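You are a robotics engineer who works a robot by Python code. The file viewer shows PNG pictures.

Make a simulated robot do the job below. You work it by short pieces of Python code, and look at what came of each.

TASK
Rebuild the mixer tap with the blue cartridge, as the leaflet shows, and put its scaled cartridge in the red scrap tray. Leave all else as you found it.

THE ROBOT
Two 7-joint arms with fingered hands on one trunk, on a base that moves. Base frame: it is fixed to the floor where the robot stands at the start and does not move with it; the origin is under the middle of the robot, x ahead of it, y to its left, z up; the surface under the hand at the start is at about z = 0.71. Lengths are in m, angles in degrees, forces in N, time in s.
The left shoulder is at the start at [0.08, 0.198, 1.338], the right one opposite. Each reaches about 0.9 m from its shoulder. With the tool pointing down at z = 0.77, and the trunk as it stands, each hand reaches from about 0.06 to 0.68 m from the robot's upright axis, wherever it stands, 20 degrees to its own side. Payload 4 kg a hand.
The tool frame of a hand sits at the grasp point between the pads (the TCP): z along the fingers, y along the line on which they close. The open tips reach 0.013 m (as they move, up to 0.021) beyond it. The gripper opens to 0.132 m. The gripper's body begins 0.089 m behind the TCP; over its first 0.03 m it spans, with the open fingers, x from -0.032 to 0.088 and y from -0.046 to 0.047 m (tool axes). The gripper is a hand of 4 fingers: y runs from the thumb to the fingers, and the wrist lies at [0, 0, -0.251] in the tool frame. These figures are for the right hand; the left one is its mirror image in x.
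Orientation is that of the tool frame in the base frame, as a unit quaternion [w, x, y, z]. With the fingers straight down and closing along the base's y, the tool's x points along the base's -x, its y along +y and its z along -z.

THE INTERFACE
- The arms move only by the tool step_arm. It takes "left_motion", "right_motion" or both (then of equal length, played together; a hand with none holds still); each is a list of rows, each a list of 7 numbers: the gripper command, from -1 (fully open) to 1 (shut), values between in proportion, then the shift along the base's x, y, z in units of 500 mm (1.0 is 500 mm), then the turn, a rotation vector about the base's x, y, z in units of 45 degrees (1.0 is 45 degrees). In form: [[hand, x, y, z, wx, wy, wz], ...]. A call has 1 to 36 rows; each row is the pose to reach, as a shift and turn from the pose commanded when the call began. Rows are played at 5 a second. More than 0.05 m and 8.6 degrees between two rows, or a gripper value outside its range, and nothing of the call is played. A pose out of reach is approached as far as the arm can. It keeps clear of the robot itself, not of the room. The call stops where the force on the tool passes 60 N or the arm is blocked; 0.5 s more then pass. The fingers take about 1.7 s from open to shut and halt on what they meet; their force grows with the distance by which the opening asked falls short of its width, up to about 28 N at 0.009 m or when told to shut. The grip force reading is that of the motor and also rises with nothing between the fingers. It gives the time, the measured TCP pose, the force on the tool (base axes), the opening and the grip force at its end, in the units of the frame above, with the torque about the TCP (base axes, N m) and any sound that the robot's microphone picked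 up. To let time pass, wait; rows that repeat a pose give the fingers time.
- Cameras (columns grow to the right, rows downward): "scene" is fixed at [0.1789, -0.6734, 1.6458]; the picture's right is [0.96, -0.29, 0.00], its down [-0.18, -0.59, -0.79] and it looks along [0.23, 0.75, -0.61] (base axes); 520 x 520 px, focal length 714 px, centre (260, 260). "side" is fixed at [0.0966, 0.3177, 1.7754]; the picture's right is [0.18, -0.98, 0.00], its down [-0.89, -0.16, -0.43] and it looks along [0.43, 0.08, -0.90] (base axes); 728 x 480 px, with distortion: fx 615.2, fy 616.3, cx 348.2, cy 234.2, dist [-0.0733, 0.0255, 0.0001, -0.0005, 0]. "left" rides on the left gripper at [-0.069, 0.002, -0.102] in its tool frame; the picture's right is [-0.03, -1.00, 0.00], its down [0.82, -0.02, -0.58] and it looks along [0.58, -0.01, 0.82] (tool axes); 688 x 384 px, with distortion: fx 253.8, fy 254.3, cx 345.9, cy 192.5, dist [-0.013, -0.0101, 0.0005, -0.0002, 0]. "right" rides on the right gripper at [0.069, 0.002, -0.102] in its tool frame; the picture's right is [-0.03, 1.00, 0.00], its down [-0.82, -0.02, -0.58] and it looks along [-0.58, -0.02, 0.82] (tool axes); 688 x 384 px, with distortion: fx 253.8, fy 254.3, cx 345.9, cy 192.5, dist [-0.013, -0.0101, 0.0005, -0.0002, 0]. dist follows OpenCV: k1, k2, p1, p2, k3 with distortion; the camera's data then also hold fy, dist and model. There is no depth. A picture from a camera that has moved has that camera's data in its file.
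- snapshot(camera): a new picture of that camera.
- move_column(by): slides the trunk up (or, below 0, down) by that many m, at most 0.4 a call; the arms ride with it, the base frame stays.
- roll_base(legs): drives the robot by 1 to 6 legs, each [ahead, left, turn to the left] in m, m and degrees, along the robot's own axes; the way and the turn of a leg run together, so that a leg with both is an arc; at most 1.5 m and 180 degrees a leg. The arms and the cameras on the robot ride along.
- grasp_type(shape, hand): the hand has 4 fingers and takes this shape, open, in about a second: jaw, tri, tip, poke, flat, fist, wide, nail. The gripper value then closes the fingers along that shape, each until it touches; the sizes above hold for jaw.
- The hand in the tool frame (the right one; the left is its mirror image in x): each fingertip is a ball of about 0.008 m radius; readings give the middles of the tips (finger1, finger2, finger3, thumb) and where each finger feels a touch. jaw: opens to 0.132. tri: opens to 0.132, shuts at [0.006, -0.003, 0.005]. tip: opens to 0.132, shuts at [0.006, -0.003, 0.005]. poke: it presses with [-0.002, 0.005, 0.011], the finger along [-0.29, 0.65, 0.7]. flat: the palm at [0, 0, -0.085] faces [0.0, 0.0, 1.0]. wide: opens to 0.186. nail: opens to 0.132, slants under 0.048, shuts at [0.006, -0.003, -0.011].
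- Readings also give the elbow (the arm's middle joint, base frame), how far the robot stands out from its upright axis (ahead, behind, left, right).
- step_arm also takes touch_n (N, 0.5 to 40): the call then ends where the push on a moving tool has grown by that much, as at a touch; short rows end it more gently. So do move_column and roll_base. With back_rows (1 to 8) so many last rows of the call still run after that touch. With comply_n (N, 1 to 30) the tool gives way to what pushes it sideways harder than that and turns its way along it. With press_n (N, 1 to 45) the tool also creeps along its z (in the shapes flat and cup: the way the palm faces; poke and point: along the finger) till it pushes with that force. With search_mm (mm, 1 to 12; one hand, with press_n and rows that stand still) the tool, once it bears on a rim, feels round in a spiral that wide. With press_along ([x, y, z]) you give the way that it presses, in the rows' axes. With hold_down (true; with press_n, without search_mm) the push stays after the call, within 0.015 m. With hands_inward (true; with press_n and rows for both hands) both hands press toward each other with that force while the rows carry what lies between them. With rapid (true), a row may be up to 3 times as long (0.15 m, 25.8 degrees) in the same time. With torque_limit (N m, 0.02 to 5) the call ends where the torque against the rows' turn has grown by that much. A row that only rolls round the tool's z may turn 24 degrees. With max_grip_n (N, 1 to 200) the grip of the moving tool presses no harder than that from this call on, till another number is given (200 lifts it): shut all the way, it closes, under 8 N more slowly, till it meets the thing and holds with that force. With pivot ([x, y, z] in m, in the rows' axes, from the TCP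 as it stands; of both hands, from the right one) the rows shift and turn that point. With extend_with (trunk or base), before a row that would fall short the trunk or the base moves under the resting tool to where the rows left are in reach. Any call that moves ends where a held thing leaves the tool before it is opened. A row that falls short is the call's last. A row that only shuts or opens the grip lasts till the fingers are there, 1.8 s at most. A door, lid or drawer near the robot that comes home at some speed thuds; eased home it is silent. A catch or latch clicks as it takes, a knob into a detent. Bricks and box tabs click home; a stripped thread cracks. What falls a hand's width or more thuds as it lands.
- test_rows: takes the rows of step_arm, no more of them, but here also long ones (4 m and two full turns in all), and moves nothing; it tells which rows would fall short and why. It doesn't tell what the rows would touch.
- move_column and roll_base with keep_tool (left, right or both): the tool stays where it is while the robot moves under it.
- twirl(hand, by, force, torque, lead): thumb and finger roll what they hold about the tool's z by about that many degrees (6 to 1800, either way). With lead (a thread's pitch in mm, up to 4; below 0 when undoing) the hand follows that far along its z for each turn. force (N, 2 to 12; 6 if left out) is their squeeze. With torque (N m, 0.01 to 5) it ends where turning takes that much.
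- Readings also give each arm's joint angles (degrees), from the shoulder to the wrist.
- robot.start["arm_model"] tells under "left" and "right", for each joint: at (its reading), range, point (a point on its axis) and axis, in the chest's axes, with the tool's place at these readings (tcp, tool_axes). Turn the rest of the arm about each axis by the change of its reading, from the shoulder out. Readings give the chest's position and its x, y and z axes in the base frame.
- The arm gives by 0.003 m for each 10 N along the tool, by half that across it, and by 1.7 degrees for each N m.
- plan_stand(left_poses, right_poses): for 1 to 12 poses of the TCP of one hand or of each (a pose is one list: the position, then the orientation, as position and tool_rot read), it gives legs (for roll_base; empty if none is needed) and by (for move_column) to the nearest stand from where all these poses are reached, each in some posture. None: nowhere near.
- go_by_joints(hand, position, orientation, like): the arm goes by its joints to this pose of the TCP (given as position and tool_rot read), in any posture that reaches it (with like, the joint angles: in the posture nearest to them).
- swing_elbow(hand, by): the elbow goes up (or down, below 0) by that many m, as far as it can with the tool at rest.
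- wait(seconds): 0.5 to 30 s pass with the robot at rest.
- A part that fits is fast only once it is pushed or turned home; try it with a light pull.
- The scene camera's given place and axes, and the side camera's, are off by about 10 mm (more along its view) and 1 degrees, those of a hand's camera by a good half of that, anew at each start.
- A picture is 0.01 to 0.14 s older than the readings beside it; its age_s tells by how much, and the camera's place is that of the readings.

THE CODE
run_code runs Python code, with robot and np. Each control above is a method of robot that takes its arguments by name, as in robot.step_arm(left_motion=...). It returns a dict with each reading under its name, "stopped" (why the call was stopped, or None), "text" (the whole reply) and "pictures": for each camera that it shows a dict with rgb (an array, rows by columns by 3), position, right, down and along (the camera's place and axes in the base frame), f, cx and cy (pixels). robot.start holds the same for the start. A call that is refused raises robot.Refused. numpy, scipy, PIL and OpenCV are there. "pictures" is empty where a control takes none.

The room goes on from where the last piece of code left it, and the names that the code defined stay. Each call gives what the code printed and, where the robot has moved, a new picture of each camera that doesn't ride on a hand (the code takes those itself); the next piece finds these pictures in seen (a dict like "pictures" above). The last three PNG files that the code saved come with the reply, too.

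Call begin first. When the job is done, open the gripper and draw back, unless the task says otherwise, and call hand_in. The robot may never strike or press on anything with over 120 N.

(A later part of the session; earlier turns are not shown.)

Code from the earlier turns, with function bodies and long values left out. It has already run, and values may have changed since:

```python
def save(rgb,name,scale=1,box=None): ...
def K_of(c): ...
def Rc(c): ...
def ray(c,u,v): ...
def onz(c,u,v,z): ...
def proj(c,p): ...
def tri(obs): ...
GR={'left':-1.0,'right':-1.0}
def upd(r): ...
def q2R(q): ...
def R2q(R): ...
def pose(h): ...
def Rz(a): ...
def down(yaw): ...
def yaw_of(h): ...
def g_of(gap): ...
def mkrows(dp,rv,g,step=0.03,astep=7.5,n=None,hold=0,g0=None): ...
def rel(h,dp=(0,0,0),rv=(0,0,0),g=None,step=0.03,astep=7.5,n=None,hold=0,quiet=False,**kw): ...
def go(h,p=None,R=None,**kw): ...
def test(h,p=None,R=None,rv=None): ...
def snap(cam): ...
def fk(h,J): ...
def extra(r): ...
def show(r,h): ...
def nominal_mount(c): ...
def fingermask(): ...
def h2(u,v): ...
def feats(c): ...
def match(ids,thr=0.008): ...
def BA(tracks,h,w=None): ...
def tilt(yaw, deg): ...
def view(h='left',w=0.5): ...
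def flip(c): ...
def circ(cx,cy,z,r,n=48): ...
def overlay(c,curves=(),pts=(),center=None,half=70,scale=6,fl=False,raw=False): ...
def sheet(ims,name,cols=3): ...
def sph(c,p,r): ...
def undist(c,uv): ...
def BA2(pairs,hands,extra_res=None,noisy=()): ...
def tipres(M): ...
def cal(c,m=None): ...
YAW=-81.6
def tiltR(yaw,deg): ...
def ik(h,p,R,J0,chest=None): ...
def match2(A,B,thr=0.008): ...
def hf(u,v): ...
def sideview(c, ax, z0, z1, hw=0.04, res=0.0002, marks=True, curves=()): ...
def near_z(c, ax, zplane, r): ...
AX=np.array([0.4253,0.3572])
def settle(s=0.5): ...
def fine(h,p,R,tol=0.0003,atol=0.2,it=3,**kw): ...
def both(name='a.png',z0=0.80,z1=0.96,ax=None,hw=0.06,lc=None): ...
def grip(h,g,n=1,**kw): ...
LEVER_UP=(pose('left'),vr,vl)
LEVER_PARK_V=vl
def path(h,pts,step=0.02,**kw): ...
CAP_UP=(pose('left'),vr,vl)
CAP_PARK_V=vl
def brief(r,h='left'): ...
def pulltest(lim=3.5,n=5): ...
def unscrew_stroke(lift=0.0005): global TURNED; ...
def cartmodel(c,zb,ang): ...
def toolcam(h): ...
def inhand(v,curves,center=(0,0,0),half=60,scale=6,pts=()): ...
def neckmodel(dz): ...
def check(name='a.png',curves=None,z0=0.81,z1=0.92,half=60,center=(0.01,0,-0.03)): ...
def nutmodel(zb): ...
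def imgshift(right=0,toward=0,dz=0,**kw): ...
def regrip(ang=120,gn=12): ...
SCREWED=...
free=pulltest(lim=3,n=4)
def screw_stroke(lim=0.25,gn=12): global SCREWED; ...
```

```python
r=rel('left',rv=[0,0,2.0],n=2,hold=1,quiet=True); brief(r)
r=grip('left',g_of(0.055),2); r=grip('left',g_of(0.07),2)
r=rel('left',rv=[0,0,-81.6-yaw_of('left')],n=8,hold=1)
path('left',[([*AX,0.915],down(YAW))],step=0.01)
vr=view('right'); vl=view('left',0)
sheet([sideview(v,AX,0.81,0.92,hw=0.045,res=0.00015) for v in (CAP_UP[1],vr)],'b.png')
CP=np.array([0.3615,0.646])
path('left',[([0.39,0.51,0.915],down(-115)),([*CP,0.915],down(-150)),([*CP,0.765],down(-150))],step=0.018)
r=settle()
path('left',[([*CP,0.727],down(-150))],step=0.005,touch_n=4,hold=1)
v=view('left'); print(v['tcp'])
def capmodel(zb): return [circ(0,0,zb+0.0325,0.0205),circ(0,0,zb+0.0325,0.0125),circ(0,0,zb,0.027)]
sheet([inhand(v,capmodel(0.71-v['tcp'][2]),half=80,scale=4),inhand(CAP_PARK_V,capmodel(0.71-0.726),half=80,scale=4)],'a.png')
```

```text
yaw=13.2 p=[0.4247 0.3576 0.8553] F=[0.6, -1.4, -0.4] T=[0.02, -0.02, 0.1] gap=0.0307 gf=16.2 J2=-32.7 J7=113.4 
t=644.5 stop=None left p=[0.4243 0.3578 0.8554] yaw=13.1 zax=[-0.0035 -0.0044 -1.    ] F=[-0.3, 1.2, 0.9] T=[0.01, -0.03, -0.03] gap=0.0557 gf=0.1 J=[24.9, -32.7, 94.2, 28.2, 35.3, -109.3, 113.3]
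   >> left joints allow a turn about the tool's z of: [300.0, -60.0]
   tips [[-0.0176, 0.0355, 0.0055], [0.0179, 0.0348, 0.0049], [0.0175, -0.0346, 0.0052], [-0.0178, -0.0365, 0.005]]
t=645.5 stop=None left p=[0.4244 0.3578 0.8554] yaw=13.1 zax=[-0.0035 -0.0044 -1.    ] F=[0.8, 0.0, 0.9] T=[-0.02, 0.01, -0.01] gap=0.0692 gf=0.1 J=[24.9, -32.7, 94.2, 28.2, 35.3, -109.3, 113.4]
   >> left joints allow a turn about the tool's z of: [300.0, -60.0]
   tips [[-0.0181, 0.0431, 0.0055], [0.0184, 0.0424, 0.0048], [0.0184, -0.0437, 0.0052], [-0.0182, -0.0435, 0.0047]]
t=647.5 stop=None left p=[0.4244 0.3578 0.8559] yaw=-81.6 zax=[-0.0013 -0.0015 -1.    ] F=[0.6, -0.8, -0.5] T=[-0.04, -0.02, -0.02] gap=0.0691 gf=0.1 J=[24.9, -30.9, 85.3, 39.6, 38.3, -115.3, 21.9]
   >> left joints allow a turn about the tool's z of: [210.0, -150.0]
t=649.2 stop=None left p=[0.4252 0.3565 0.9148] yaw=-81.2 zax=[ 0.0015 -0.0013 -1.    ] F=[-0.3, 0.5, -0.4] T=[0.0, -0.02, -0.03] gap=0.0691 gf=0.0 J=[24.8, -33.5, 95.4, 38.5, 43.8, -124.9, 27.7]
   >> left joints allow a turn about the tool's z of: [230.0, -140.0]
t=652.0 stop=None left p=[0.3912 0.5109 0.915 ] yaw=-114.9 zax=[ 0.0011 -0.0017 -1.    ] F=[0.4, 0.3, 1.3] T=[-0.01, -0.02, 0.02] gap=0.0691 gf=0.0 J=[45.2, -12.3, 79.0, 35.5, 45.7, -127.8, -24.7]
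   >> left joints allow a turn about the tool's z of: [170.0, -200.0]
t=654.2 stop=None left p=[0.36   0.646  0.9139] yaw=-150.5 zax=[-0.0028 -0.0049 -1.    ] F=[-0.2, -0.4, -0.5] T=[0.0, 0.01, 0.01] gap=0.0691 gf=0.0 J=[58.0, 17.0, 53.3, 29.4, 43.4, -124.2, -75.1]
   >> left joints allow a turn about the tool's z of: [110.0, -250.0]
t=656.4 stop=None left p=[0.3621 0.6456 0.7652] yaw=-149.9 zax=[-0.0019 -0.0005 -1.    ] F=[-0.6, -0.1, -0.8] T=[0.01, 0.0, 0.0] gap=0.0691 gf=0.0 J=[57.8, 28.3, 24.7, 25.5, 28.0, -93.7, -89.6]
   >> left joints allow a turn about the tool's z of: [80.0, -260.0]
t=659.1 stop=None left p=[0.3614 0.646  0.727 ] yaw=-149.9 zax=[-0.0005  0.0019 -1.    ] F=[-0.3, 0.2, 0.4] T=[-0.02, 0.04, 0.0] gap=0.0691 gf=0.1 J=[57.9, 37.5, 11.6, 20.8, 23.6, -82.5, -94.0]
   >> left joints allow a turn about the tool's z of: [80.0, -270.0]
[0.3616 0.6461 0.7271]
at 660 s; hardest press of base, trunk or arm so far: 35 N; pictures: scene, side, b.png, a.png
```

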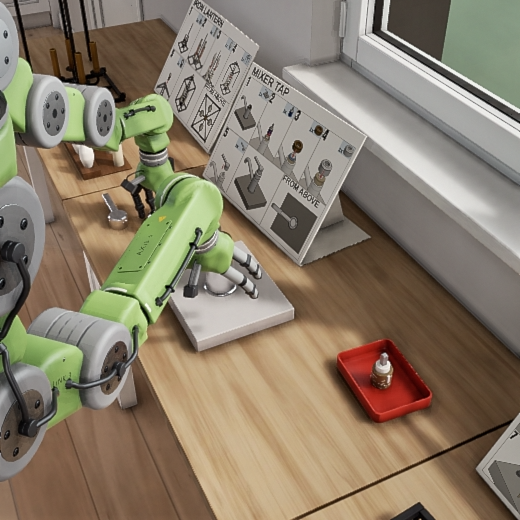

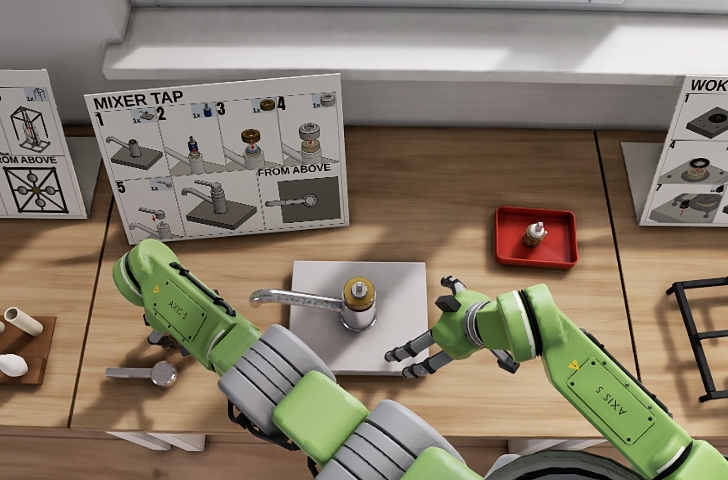

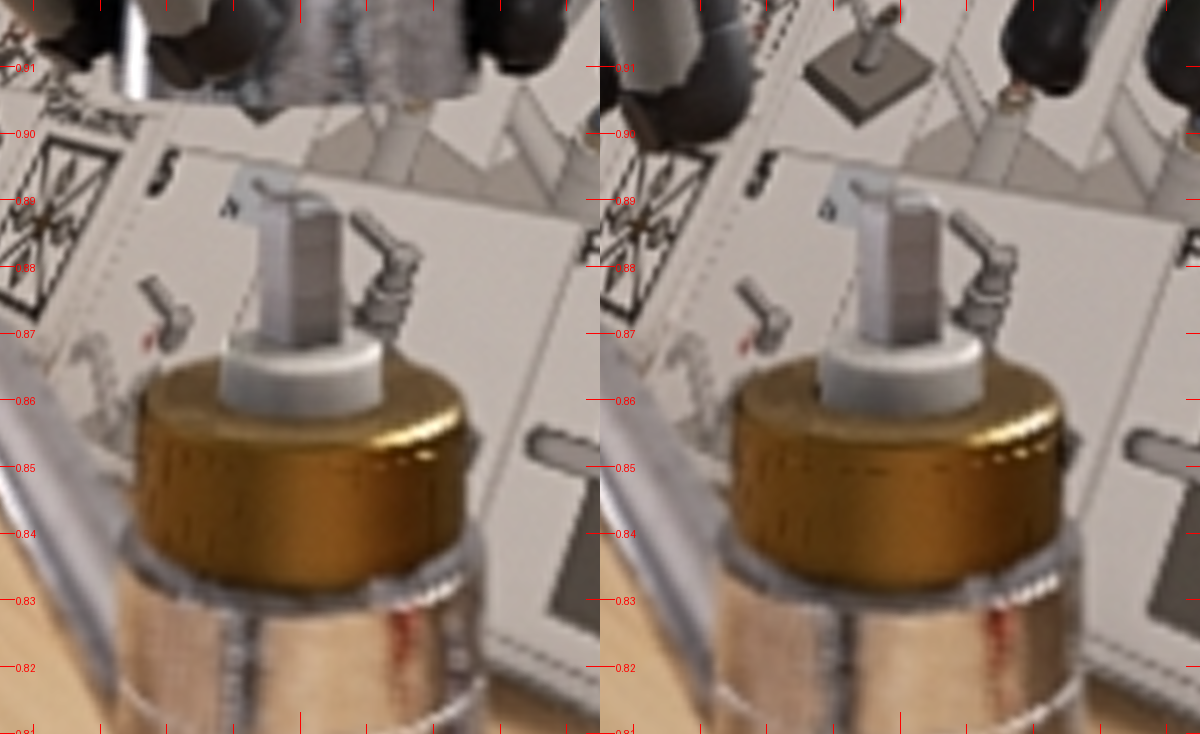

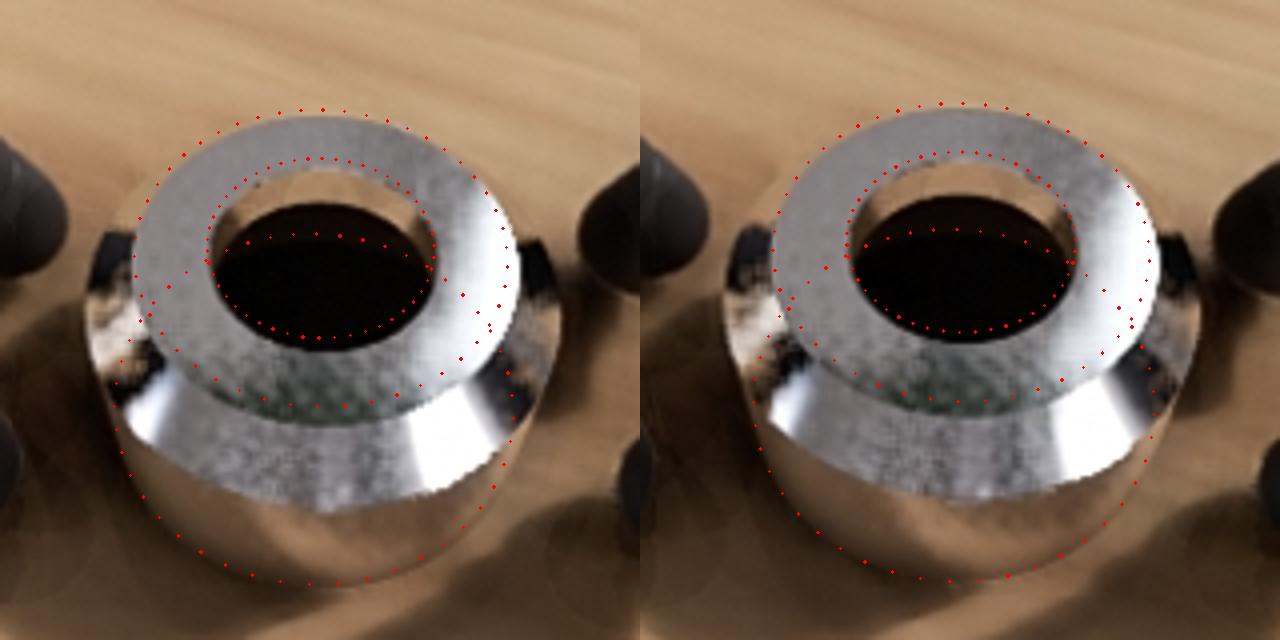

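```python
imgshift(0.0003,0.0004,0)
r=grip('left',g_of(0.052),2)
r=grip('left',1.0,5,max_grip_n=14)
r=settle(); brief(r); print(r.get('left_touch')); CAP_DZ=0.71-r['left_position'][2]
path('left',[([*CP,0.765],down(-150))],step=0.006)
path('left',[([*CP,0.918],down(-150)),([0.39,0.51,0.918],down(-115)),([*AX,0.917],down(YAW))],step=0.015)
r=settle()
path('left',[([*AX,0.885],down(YAW))],step=0.003,touch_n=3)
vr,vl=check(curves=capmodel(CAP_DZ),half=75,center=(0.005,0,-0.015))
```

```text
yaw=-149.9 p=[0.3616 0.6461 0.7271] F=[-0.12, -0.19, 0.01] T=[-0.01, -0.02, -0.02] gap=0.0691 gf=0.0 J2=37.5 J7=-94.0 
t=661.7 stop=None left p=[0.3616 0.646  0.7271] yaw=-149.9 zax=[-0.0005  0.0019 -1.    ] F=[0.3, -0.6, 0.6] T=[-0.01, -0.02, 0.01] gap=0.0507 gf=0.1 J=[57.9, 37.5, 11.6, 20.8, 23.6, -82.5, -94.0]
   >> left joints allow a turn about the tool's z of: [80.0, -270.0]
   tips [[-0.0183, 0.0336, 0.0061], [0.0177, 0.0344, 0.0058], [0.0185, -0.0344, 0.0057], [-0.0194, -0.0336, 0.0051]]
t=663.3 stop=None left p=[0.3615 0.646  0.727 ] yaw=-149.9 zax=[-0.0005  0.0019 -1.    ] F=[-1.0, 0.0, -0.2] T=[0.04, -0.03, -0.03] gap=0.0369 gf=10.0 J=[57.9, 37.5, 11.6, 20.8, 23.6, -82.5, -94.0]
   >> left_touch: [[-0.0149, 0.0228, 0.0054], [0.0149, 0.0235, 0.0043], [0.0149, -0.0212, 0.0051], [-0.0157, -0.02, 0.0051]]
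   >> left joints allow a turn about the tool's z of: [80.0, -270.0]
   tips [[-0.0178, 0.0266, 0.0055], [0.0179, 0.0272, 0.005], [0.0175, -0.0261, 0.0045], [-0.0191, -0.0265, 0.005]]
yaw=-149.9 p=[0.3616 0.6461 0.7271] F=[-0.24, -0.13, 0.39] T=[0.01, 0.01, 0.0] gap=0.0369 gf=9.5 J2=37.5 J7=-94.0 
[[-0.0146, 0.0231, 0.0058], [0.0154, 0.0225, 0.0053], [0.0151, -0.0211, 0.0049], [-0.0154, -0.0211, 0.0053]]
t=665.5 stop=None left p=[0.3622 0.6451 0.7649] yaw=-149.9 zax=[-0.0005  0.0019 -1.    ] F=[0.0, 0.1, 0.2] T=[0.03, -0.06, -0.01] gap=0.0369 gf=10.1 J=[57.8, 27.8, 25.3, 25.4, 27.9, -93.5, -89.7]
   >> left_touch: [[-0.0156, 0.023, 0.0049], [0.0141, 0.023, 0.0044], [0.0142, -0.0214, 0.0053], [-0.0155, -0.0212, 0.0041]]
   >> left joints allow a turn about the tool's z of: [80.0, -260.0]
t=668.2 stop=None left p=[0.3597 0.6451 0.9192] yaw=-149.9 zax=[-0.0005  0.0019 -1.    ] F=[-0.3, -0.2, -1.1] T=[0.01, 0.01, 0.01] gap=0.0371 gf=9.6 J=[58.0, 16.5, 55.3, 27.9, 42.9, -123.5, -74.9]
   >> left_touch: [[-0.0164, 0.0231, 0.0058], [0.0153, 0.023, 0.0048], [0.0155, -0.0223, 0.0047], [-0.0149, -0.0211, 0.0048]]
   >> left joints allow a turn about the tool's z of: [110.0, -250.0]
t=670.7 stop=None left p=[0.3908 0.5113 0.9176] yaw=-115.3 zax=[-0.0028  0.0006 -1.    ] F=[-0.2, -0.1, -0.7] T=[0.02, 0.03, -0.03] gap=0.0366 gf=9.9 J=[45.3, -12.7, 82.3, 31.6, 44.6, -126.2, -26.1]
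   >> left_touch: [[-0.015, 0.0221, 0.0056], [0.0155, 0.0236, 0.0042], [0.016, -0.0215, 0.0045], [-0.0146, -0.0208, 0.0049]]
   >> left joints allow a turn about the tool's z of: [170.0, -200.0]
t=673.4 stop=None left p=[0.4254 0.357  0.9167] yaw=-81.5 zax=[ 0.0093  0.0078 -0.9999] F=[0.9, 0.5, -0.3] T=[0.03, -0.01, 0.0] gap=0.0369 gf=9.8 J=[24.6, -34.6, 96.3, 38.7, 43.1, -124.1, 27.2]
   >> left_touch: [[-0.016, 0.0234, 0.0055], [0.0148, 0.0233, 0.0046], [0.0159, -0.0223, 0.0054], [-0.0155, -0.0207, 0.0051]]
   >> left joints allow a turn about the tool's z of: [230.0, -140.0]
t=676.6 stop=None left p=[0.4253 0.358  0.8845] yaw=-81.7 zax=[-0.0054 -0.0032 -1.    ] F=[-0.6, -0.3, -1.2] T=[0.01, -0.01, 0.01] gap=0.0368 gf=9.7 J=[24.7, -32.2, 91.1, 37.8, 40.7, -119.6, 24.4]
   >> left_touch: [[-0.0159, 0.0236, 0.0047], [0.0148, 0.0232, 0.0055], [0.0158, -0.0206, 0.005], [-0.0151, -0.021, 0.0051]]
   >> left joints allow a turn about the tool's z of: [230.0, -150.0]
tcp [0.4252 0.3579 0.8846] yaw -81.6502738402187 F [0.12, 0.04, -0.5]
at 677 s; hardest press of base, trunk or arm so far: 35 N; pictures: scene, side, a.png
```

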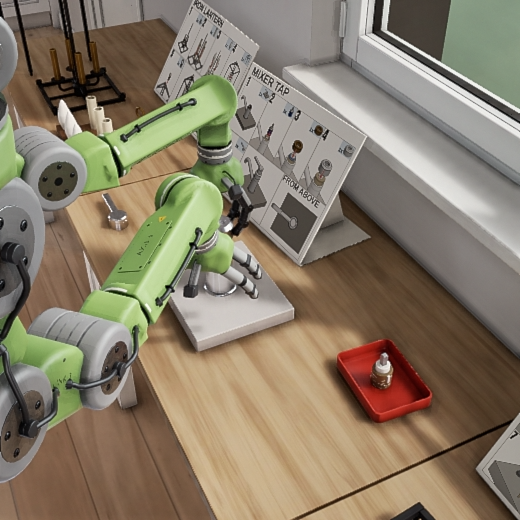

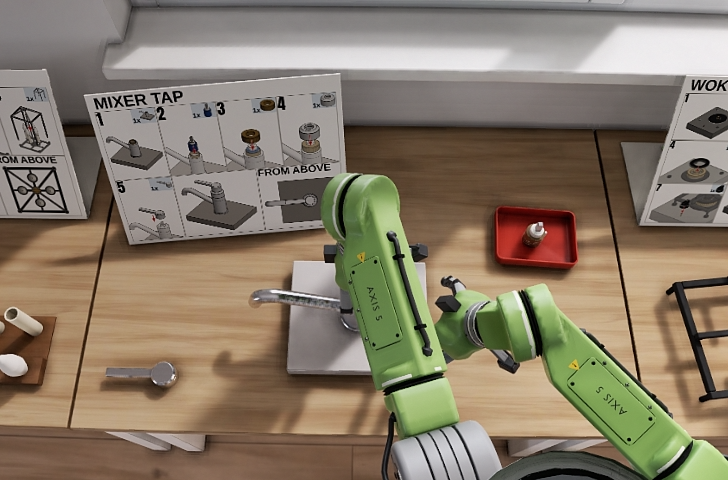

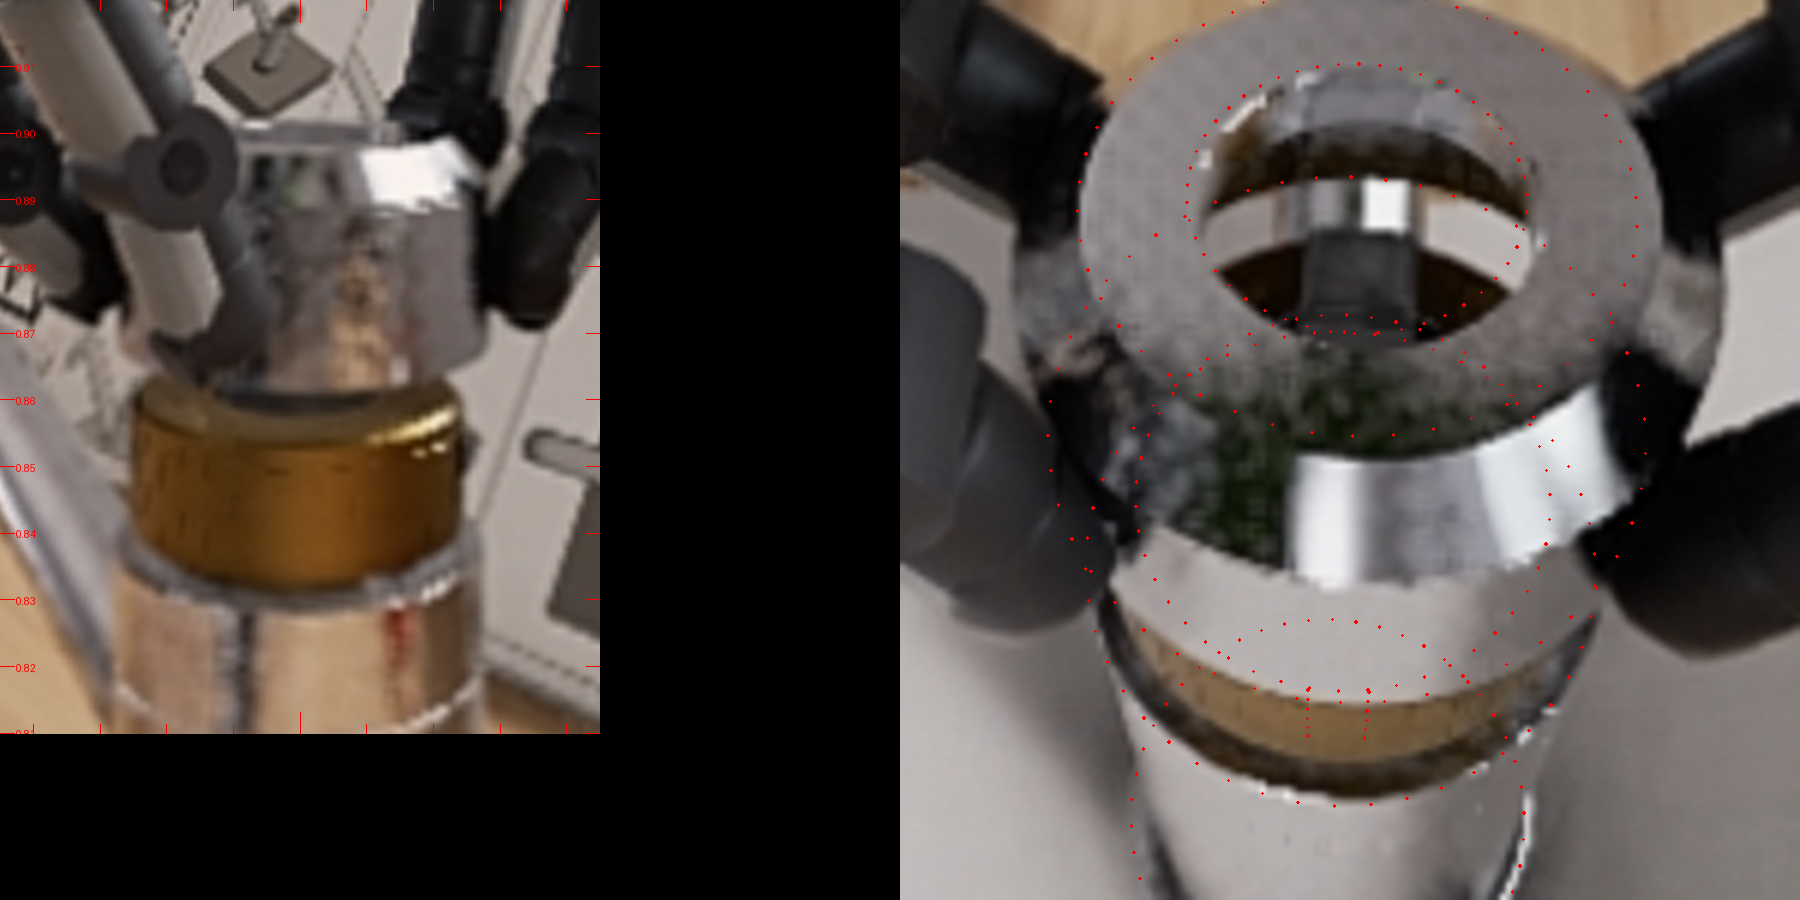

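```python
imgshift(-0.0003,-0.0008,-0.002)
r=rel('left',[0,0,-0.030],step=0.001,touch_n=3.5,quiet=True); brief(r); print(r.get('left_touch'))
vr,vl=check(curves=[],half=75,center=(0.005,0,-0.005))
```

```text
yaw=-81.7 p=[0.4254 0.357  0.8835] F=[0.02, 0.05, -0.49] T=[-0.04, 0.02, -0.02] gap=0.0368 gf=9.9 J2=-32.3 J7=24.2 
yaw=-81.6 p=[0.4261 0.3578 0.8545] F=[-2.6, -1.7, 1.3] T=[-0.01, 0.02, 0.02] gap=0.0372 gf=13.1 J2=-30.4 J7=21.6 stopped in row 30 (left hand): the force on the tool changed by as much as was asked; the commanded pose now lies on the row's line, as far along as the tool got heard: snap
[[-0.0159, 0.0215, 0.0053], [0.016, 0.0223, 0.0045], [0.0167, -0.0212, 0.0053], [-0.0148, -0.0226, 0.0052]]
tcp [0.4261 0.3578 0.8544] yaw -81.5635375852258 F [-3.37, -1.14, 1.0]
at 686 s; hardest press of base, trunk or arm so far: 35 N; pictures: scene, side, a.png
```

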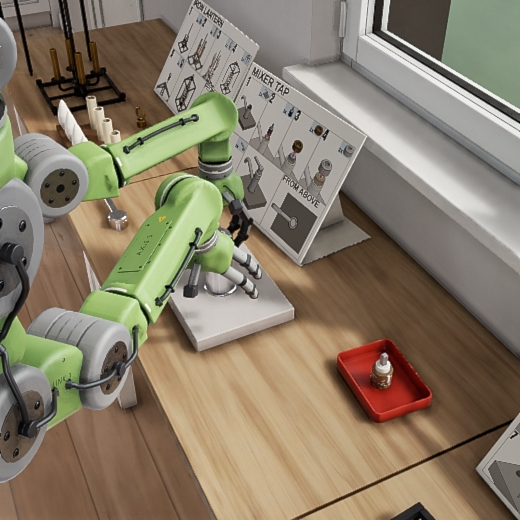

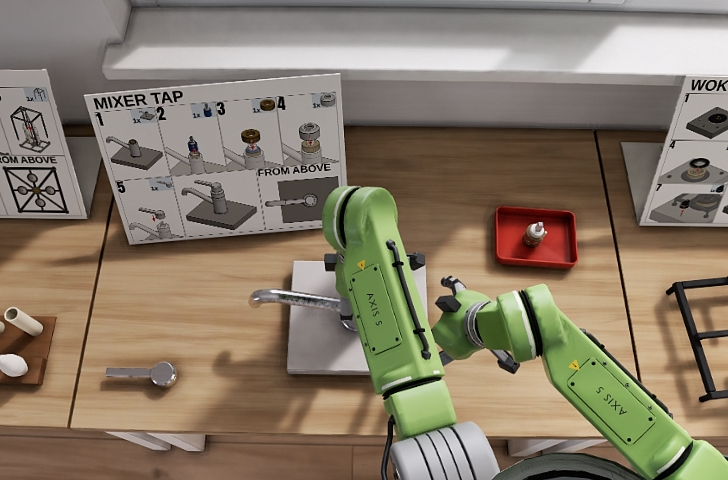

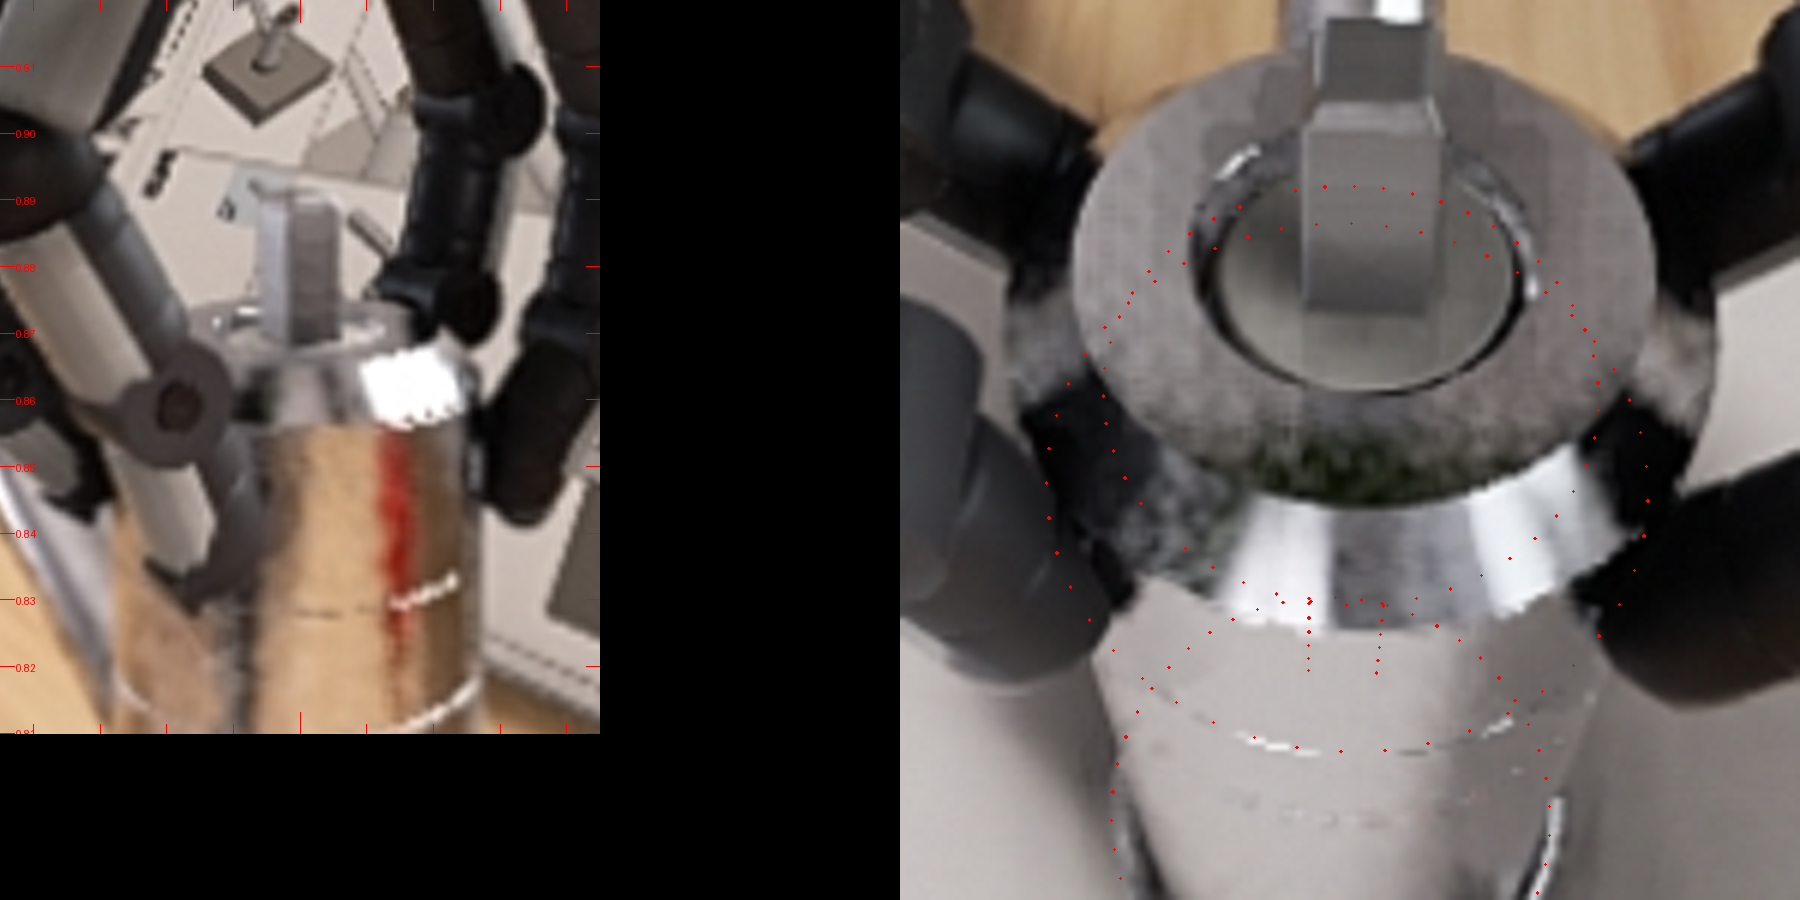

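```python
r=rel('left',[-0.0006,-0.0002,-0.002],n=2,hold=3,quiet=True); brief(r)
for k in range(7):
    r=rel('left',[0,0,0.0008],n=1,hold=3,quiet=True); brief(r)
    if r['left_mean force'][2]<-1.3: break
r=rel('left',[0,0,-0.003],n=2,hold=2,quiet=True); brief(r)
r=rel('left',[0,0,0.0012],n=1,hold=2,quiet=True); brief(r)
r=grip('left',g_of(0.055),2); r=grip('left',g_of(0.07),2)
vr,vl=check('b.png',curves=[],half=75,center=(0.005,0,-0.005))
```

```text
yaw=-81.6 p=[0.426  0.3578 0.8542] F=[-1.72, -1.15, 3.59] T=[-0.02, 0.01, 0.02] gap=0.0375 gf=14.1 J2=-30.6 J7=21.4 
yaw=-81.6 p=[0.426  0.3578 0.8542] F=[-1.53, -1.13, 3.78] T=[-0.01, 0.01, -0.01] gap=0.0375 gf=13.8 J2=-30.6 J7=21.4 
yaw=-81.6 p=[0.4258 0.3578 0.8543] F=[-0.31, -1.18, 2.52] T=[0.02, -0.03, 0.03] gap=0.0374 gf=14.1 J2=-30.7 J7=21.5 
yaw=-81.6 p=[0.4241 0.3576 0.8548] F=[0.47, -0.75, 0.97] T=[-0.01, -0.02, -0.03] gap=0.0371 gf=9.8 J2=-30.9 J7=21.5 
yaw=-81.5 p=[0.4239 0.3576 0.8547] F=[0.95, -1.02, -0.3] T=[-0.06, 0.01, 0.01] gap=0.0375 gf=9.9 J2=-31.0 J7=21.5 
yaw=-81.6 p=[0.4237 0.3575 0.8548] F=[0.74, -1.01, -2.2] T=[-0.02, -0.04, -0.04] gap=0.0371 gf=14.1 J2=-31.2 J7=21.5 
yaw=-81.6 p=[0.4238 0.3575 0.8546] F=[-0.43, -0.56, 1.52] T=[-0.03, 0.01, 0.04] gap=0.0371 gf=14.8 J2=-30.9 J7=21.5 
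yaw=-81.6 p=[0.424  0.3575 0.8548] F=[-1.34, 0.35, 0.74] T=[-0.02, -0.01, 0.01] gap=0.0369 gf=9.6 J2=-30.9 J7=21.6 
t=697.2 stop=None left p=[0.4239 0.3576 0.8547] yaw=-81.7 zax=[-0.0039 -0.0045 -1.    ] F=[-0.3, 0.2, -0.7] T=[0.01, 0.01, -0.01] gap=0.0547 gf=0.1 J=[24.8, -31.0, 86.5, 37.8, 38.0, -114.6, 21.5]
   >> left joints allow a turn about the tool's z of: [210.0, -150.0]
   tips [[-0.018, 0.0352, 0.0056], [0.018, 0.0365, 0.0052], [0.0183, -0.0355, 0.0048], [-0.0179, -0.0359, 0.0051]]
t=698.2 stop=None left p=[0.424  0.3577 0.8547] yaw=-81.7 zax=[-0.0069 -0.0019 -1.    ] F=[-0.2, -0.1, -0.2] T=[0.02, -0.05, -0.04] gap=0.0696 gf=0.0 J=[24.8, -30.9, 86.5, 37.8, 37.9, -114.6, 21.5]
   >> left joints allow a turn about the tool's z of: [210.0, -150.0]
   tips [[-0.0184, 0.043, 0.0055], [0.0176, 0.0423, 0.0047], [0.0183, -0.0425, 0.0045], [-0.0184, -0.0436, 0.0046]]
tcp [0.424  0.3577 0.8547] yaw -81.56311757445968 F [0.02, -0.01, -0.31]
at 699 s; hardest press of base, trunk or arm so far: 35 N; pictures: scene, side, b.png
```

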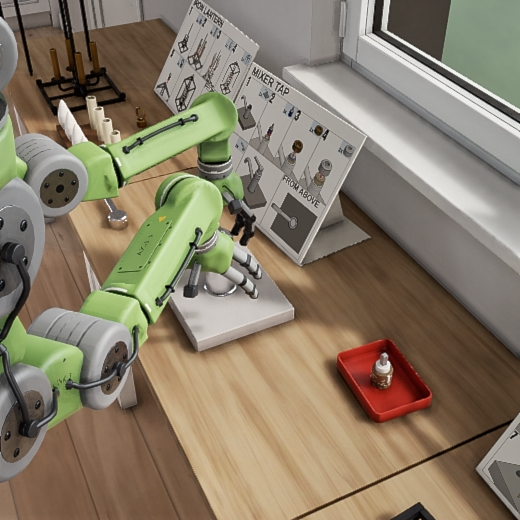

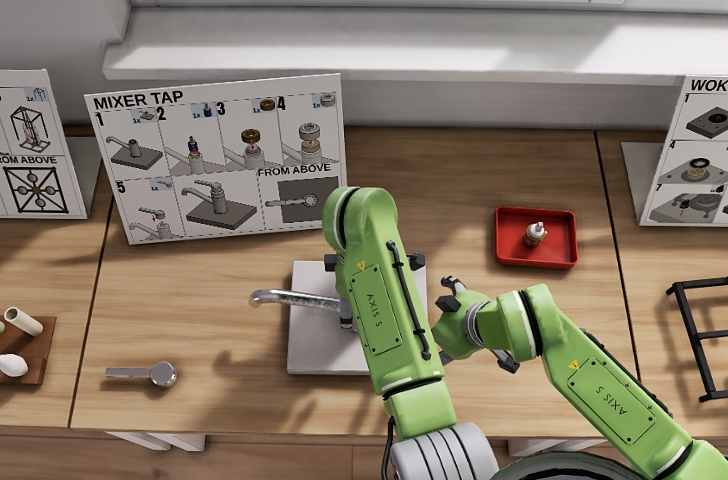

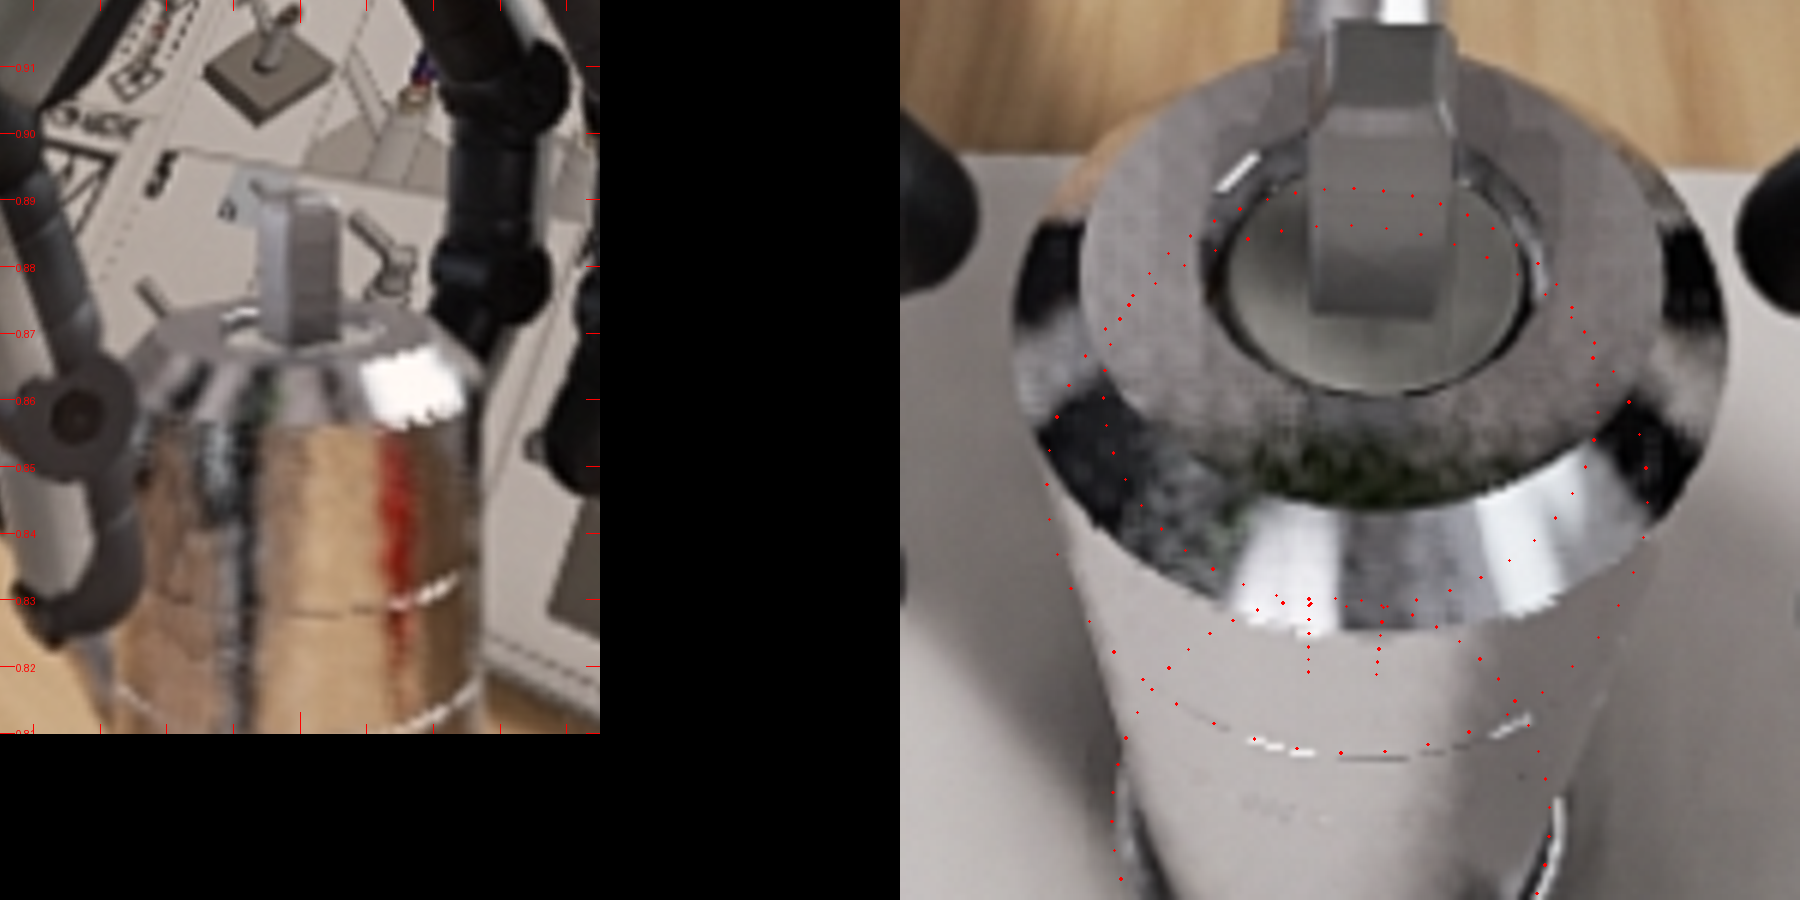

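```python
path('left',[([*AX,0.912],down(YAW))],step=0.01)
LP=np.array([0.2687,0.669])
path('left',[([0.38,0.51,0.912],down(YAW)),([*LP,0.90],down(YAW)),([*LP,0.77],down(-81.4))],step=0.018,g=g_of(0.06))
r=settle()
path('left',[([*LP,0.7278],down(-81.4))],step=0.005,touch_n=4,hold=1)
v=view('left'); print(v['tcp'])
def levermodel(zb): return [circ(0,0,zb+0.029,0.0175),circ(0,0,zb,0.0205),np.array([[-x,s,zb+0.027+0.14*(x-0.02)] for s in (-0.007,0.007) for x in np.linspace(0.02,0.1,12)])]
sheet([inhand(v,levermodel(0.71-v['tcp'][2]),half=110,scale=4,center=(-0.02,0,0)),inhand(LEVER_PARK_V,levermodel(0.71-0.7276),half=110,scale=4,center=(-0.02,0,0))],'a.png')
```

```text
t=700.5 stop=None left p=[0.4244 0.3558 0.9119] yaw=-81.7 zax=[-0.0039 -0.0045 -1.    ] F=[0.1, -0.2, 0.0] T=[0.0, -0.01, 0.01] gap=0.0698 gf=0.0 J=[24.7, -33.5, 96.1, 36.8, 43.2, -123.9, 26.9]
   >> left joints allow a turn about the tool's z of: [230.0, -140.0]
t=702.8 stop=None left p=[0.3828 0.5111 0.9108] yaw=-81.6 zax=[-0.0028 -0.0002 -1.    ] F=[0.4, 0.7, -0.7] T=[0.01, 0.04, 0.03] gap=0.06 gf=0.2 J=[45.9, -15.2, 84.7, 30.1, 42.9, -123.8, 5.5]
   >> left joints allow a turn about the tool's z of: [200.0, -170.0]
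t=705.5 stop=None left p=[0.2664 0.6681 0.901 ] yaw=-81.7 zax=[ 0.007   0.0019 -1.    ] F=[-0.4, -0.4, -0.1] T=[0.0, 0.02, -0.01] gap=0.06 gf=0.0 J=[68.5, 8.6, 64.6, 23.3, 40.3, -118.4, -20.1]
   >> left joints allow a turn about the tool's z of: [160.0, -190.0]
t=707.5 stop=None left p=[0.2686 0.6702 0.77  ] yaw=-81.1 zax=[-0.0043  0.0011 -1.    ] F=[0.3, 0.1, 0.0] T=[-0.02, -0.02, 0.02] gap=0.06 gf=0.0 J=[68.2, 18.0, 39.7, 21.5, 28.3, -94.6, -30.8]
   >> left joints allow a turn about the tool's z of: [140.0, -200.0]
t=710.2 stop=None left p=[0.2692 0.6688 0.727 ] yaw=-81.6 zax=[ 0.0017 -0.0041 -1.    ] F=[0.9, -0.9, -0.1] T=[-0.01, -0.04, -0.01] gap=0.06 gf=0.1 J=[68.3, 25.2, 27.7, 18.9, 24.9, -85.1, -35.3]
   >> left joints allow a turn about the tool's z of: [140.0, -210.0]
[0.2693 0.6685 0.7271]
at 711 s; hardest press of base, trunk or arm so far: 35 N; pictures: scene, side, a.png
```

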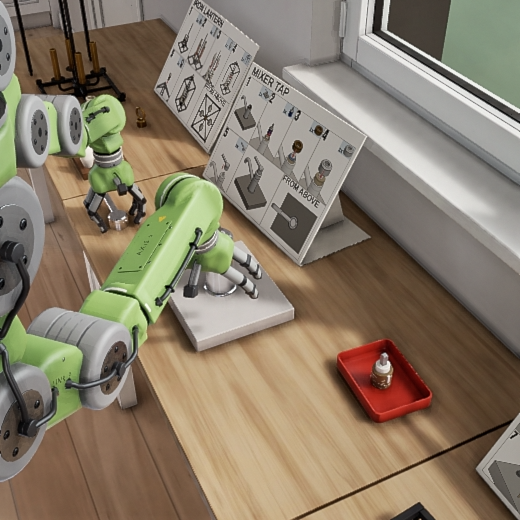

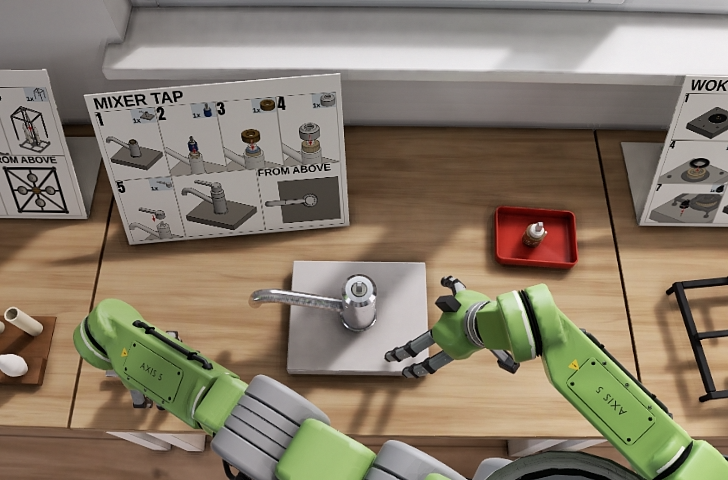

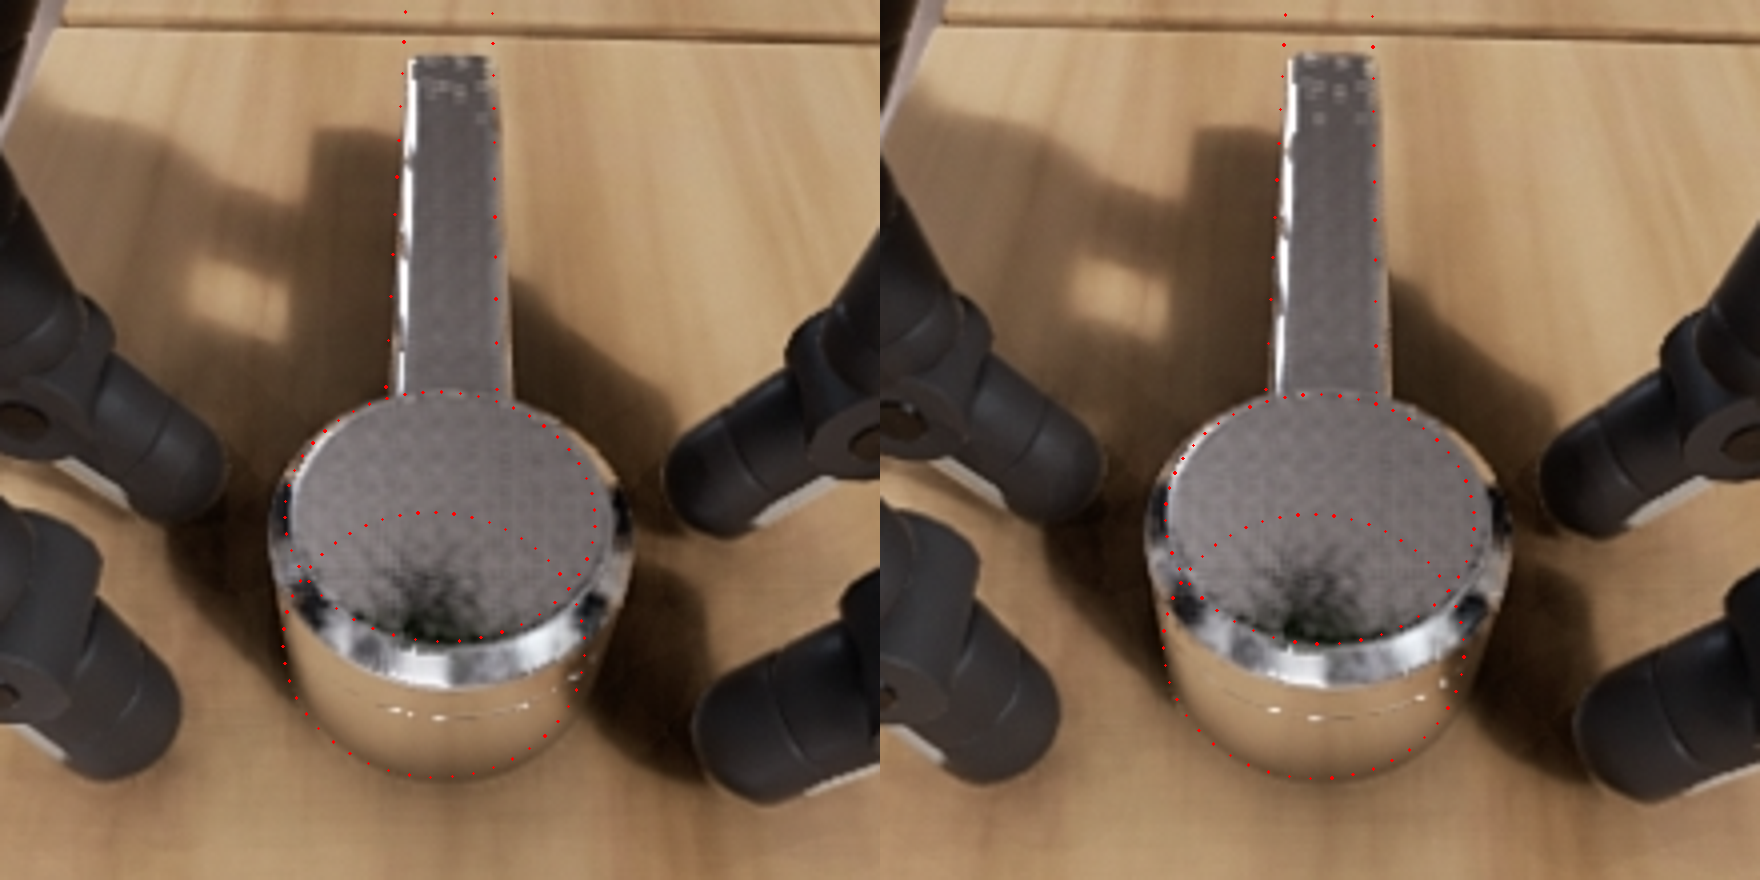

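```python
imgshift(0.0004,0,0)
r=grip('left',g_of(0.034),2)
r=grip('left',1.0,5,max_grip_n=12)
r=settle(); brief(r); print(r.get('left_touch')); LEV_DZ=0.71-r['left_position'][2]
path('left',[([*LP,0.765],down(-81.5))],step=0.006)
path('left',[([*LP,0.92],down(-81.5)),([0.38,0.51,0.92],down(-81.5)),([*AX,0.918],down(-81.5))],step=0.015)
r=settle()
path('left',[([*AX,0.912],down(-81.5))],step=0.002,touch_n=3)
vr,vl=check(curves=levermodel(LEV_DZ),half=75,center=(0.005,0,-0.02),z0=0.83,z1=0.94)
sheet([inhand(v,levermodel(-0.018),half=110,scale=4,center=(-0.02,0,0)) for v in (vl,LEVER_UP[2])],'b.png')
```

```text
yaw=-81.6 p=[0.2693 0.6695 0.7277] F=[-0.05, -0.25, -0.27] T=[0.01, 0.02, -0.03] gap=0.06 gf=0.2 J2=25.4 J7=-35.3 
t=712.7 stop=None left p=[0.2692 0.6694 0.7277] yaw=-81.6 zax=[ 0.003  -0.0026 -1.    ] F=[-0.9, -0.1, -0.1] T=[0.01, 0.01, -0.01] gap=0.0336 gf=0.0 J=[68.2, 25.4, 27.5, 18.9, 24.9, -84.9, -35.3]
   >> left joints allow a turn about the tool's z of: [140.0, -210.0]
   tips [[-0.0179, 0.0255, 0.0051], [0.0178, 0.0239, 0.0059], [0.018, -0.025, 0.0052], [-0.0179, -0.0254, 0.0048]]
t=714.3 stop=None left p=[0.2691 0.6693 0.7272] yaw=-81.6 zax=[ 0.0017 -0.0041 -1.    ] F=[-0.3, 0.7, -0.9] T=[0.01, 0.03, 0.01] gap=0.0205 gf=8.5 J=[68.2, 25.4, 27.4, 18.8, 24.9, -84.9, -35.4]
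   >> left_touch: [[-0.0153, 0.0162, 0.0047], [0.0147, 0.015, 0.0049], [0.0152, -0.0128, 0.0046], [-0.0152, -0.0123, 0.0056]]
   >> left joints allow a turn about the tool's z of: [140.0, -210.0]
   tips [[-0.0181, 0.0202, 0.0053], [0.0181, 0.0188, 0.0052], [0.019, -0.0176, 0.0056], [-0.0193, -0.0167, 0.0052]]
yaw=-81.6 p=[0.2692 0.6694 0.7273] F=[0.35, -0.23, -0.05] T=[0.0, 0.0, 0.03] gap=0.0205 gf=8.4 J2=25.4 J7=-35.4 
[[-0.015, 0.0153, 0.0046], [0.014, 0.0157, 0.0048], [0.0151, -0.0123, 0.0048], [-0.015, -0.0133, 0.0053]]
t=716.6 stop=None left p=[0.2687 0.668  0.7653] yaw=-81.2 zax=[-0.002   0.0069 -1.    ] F=[-0.7, -0.6, -1.7] T=[0.0, -0.02, 0.01] gap=0.0203 gf=11.9 J=[68.1, 17.6, 39.5, 21.6, 27.9, -93.5, -31.3]
   >> left_touch: [[-0.0149, 0.014, 0.0049], [0.0153, 0.015, 0.0047], [0.0149, -0.013, 0.0056], [-0.0147, -0.0126, 0.0056]]
   >> left joints allow a turn about the tool's z of: [140.0, -200.0]
t=719.3 stop=None left p=[0.2687 0.6699 0.9194] yaw=-81.6 zax=[ 0.0013  0.0015 -1.    ] F=[-0.9, 1.0, -0.9] T=[-0.03, -0.02, -0.03] gap=0.0197 gf=12.2 J=[68.3, 9.0, 68.2, 20.5, 41.4, -120.7, -18.6]
   >> left_touch: [[-0.0144, 0.0155, 0.0041], [0.0141, 0.0161, 0.0049], [0.0149, -0.013, 0.0045], [-0.0147, -0.0128, 0.0043]]
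   >> left joints allow a turn about the tool's z of: [170.0, -190.0]
t=722.4 stop=None left p=[0.3803 0.5093 0.9215] yaw=-81.6 zax=[ 0.0013  0.0015 -1.    ] F=[-0.8, 0.3, -0.9] T=[-0.01, -0.03, -0.02] gap=0.0191 gf=11.8 J=[46.1, -16.6, 90.0, 25.8, 42.5, -122.7, 4.8]
   >> left_touch: [[-0.0149, 0.0156, 0.0045], [0.0151, 0.0146, 0.0054], [0.0151, -0.0128, 0.005], [-0.0145, -0.0131, 0.0051]]
   >> left joints allow a turn about the tool's z of: [200.0, -170.0]
t=725.1 stop=None left p=[0.4268 0.3568 0.9183] yaw=-81.4 zax=[ 0.0004 -0.0056 -1.    ] F=[0.8, -0.3, -1.3] T=[-0.02, 0.01, -0.01] gap=0.0191 gf=12.0 J=[24.8, -33.4, 96.3, 37.6, 44.2, -125.2, 27.7]
   >> left_touch: [[-0.0142, 0.0152, 0.0052], [0.0156, 0.0154, 0.0056], [0.0149, -0.0131, 0.0049], [-0.0149, -0.0132, 0.0046]]
   >> left joints allow a turn about the tool's z of: [230.0, -140.0]
t=726.9 stop=None left p=[0.424  0.3573 0.911 ] yaw=-81.6 zax=[-0.0015  0.0013 -1.    ] F=[0.0, 0.1, -0.7] T=[0.0, -0.02, 0.03] gap=0.0191 gf=12.2 J=[24.8, -33.9, 95.4, 38.3, 43.1, -123.9, 26.8]
   >> left_touch: [[-0.0151, 0.0145, 0.0051], [0.0151, 0.0134, 0.0052], [0.0149, -0.013, 0.0053], [-0.0151, -0.0127, 0.0047]]
   >> left joints allow a turn about the tool's z of: [230.0, -140.0]
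tcp [0.4239 0.3572 0.911 ] yaw -81.56307768997034 F [0.23, -0.16, -1.27]
at 727 s; hardest press of base, trunk or arm so far: 35 N; pictures: scene, side, a.png, b.png
```

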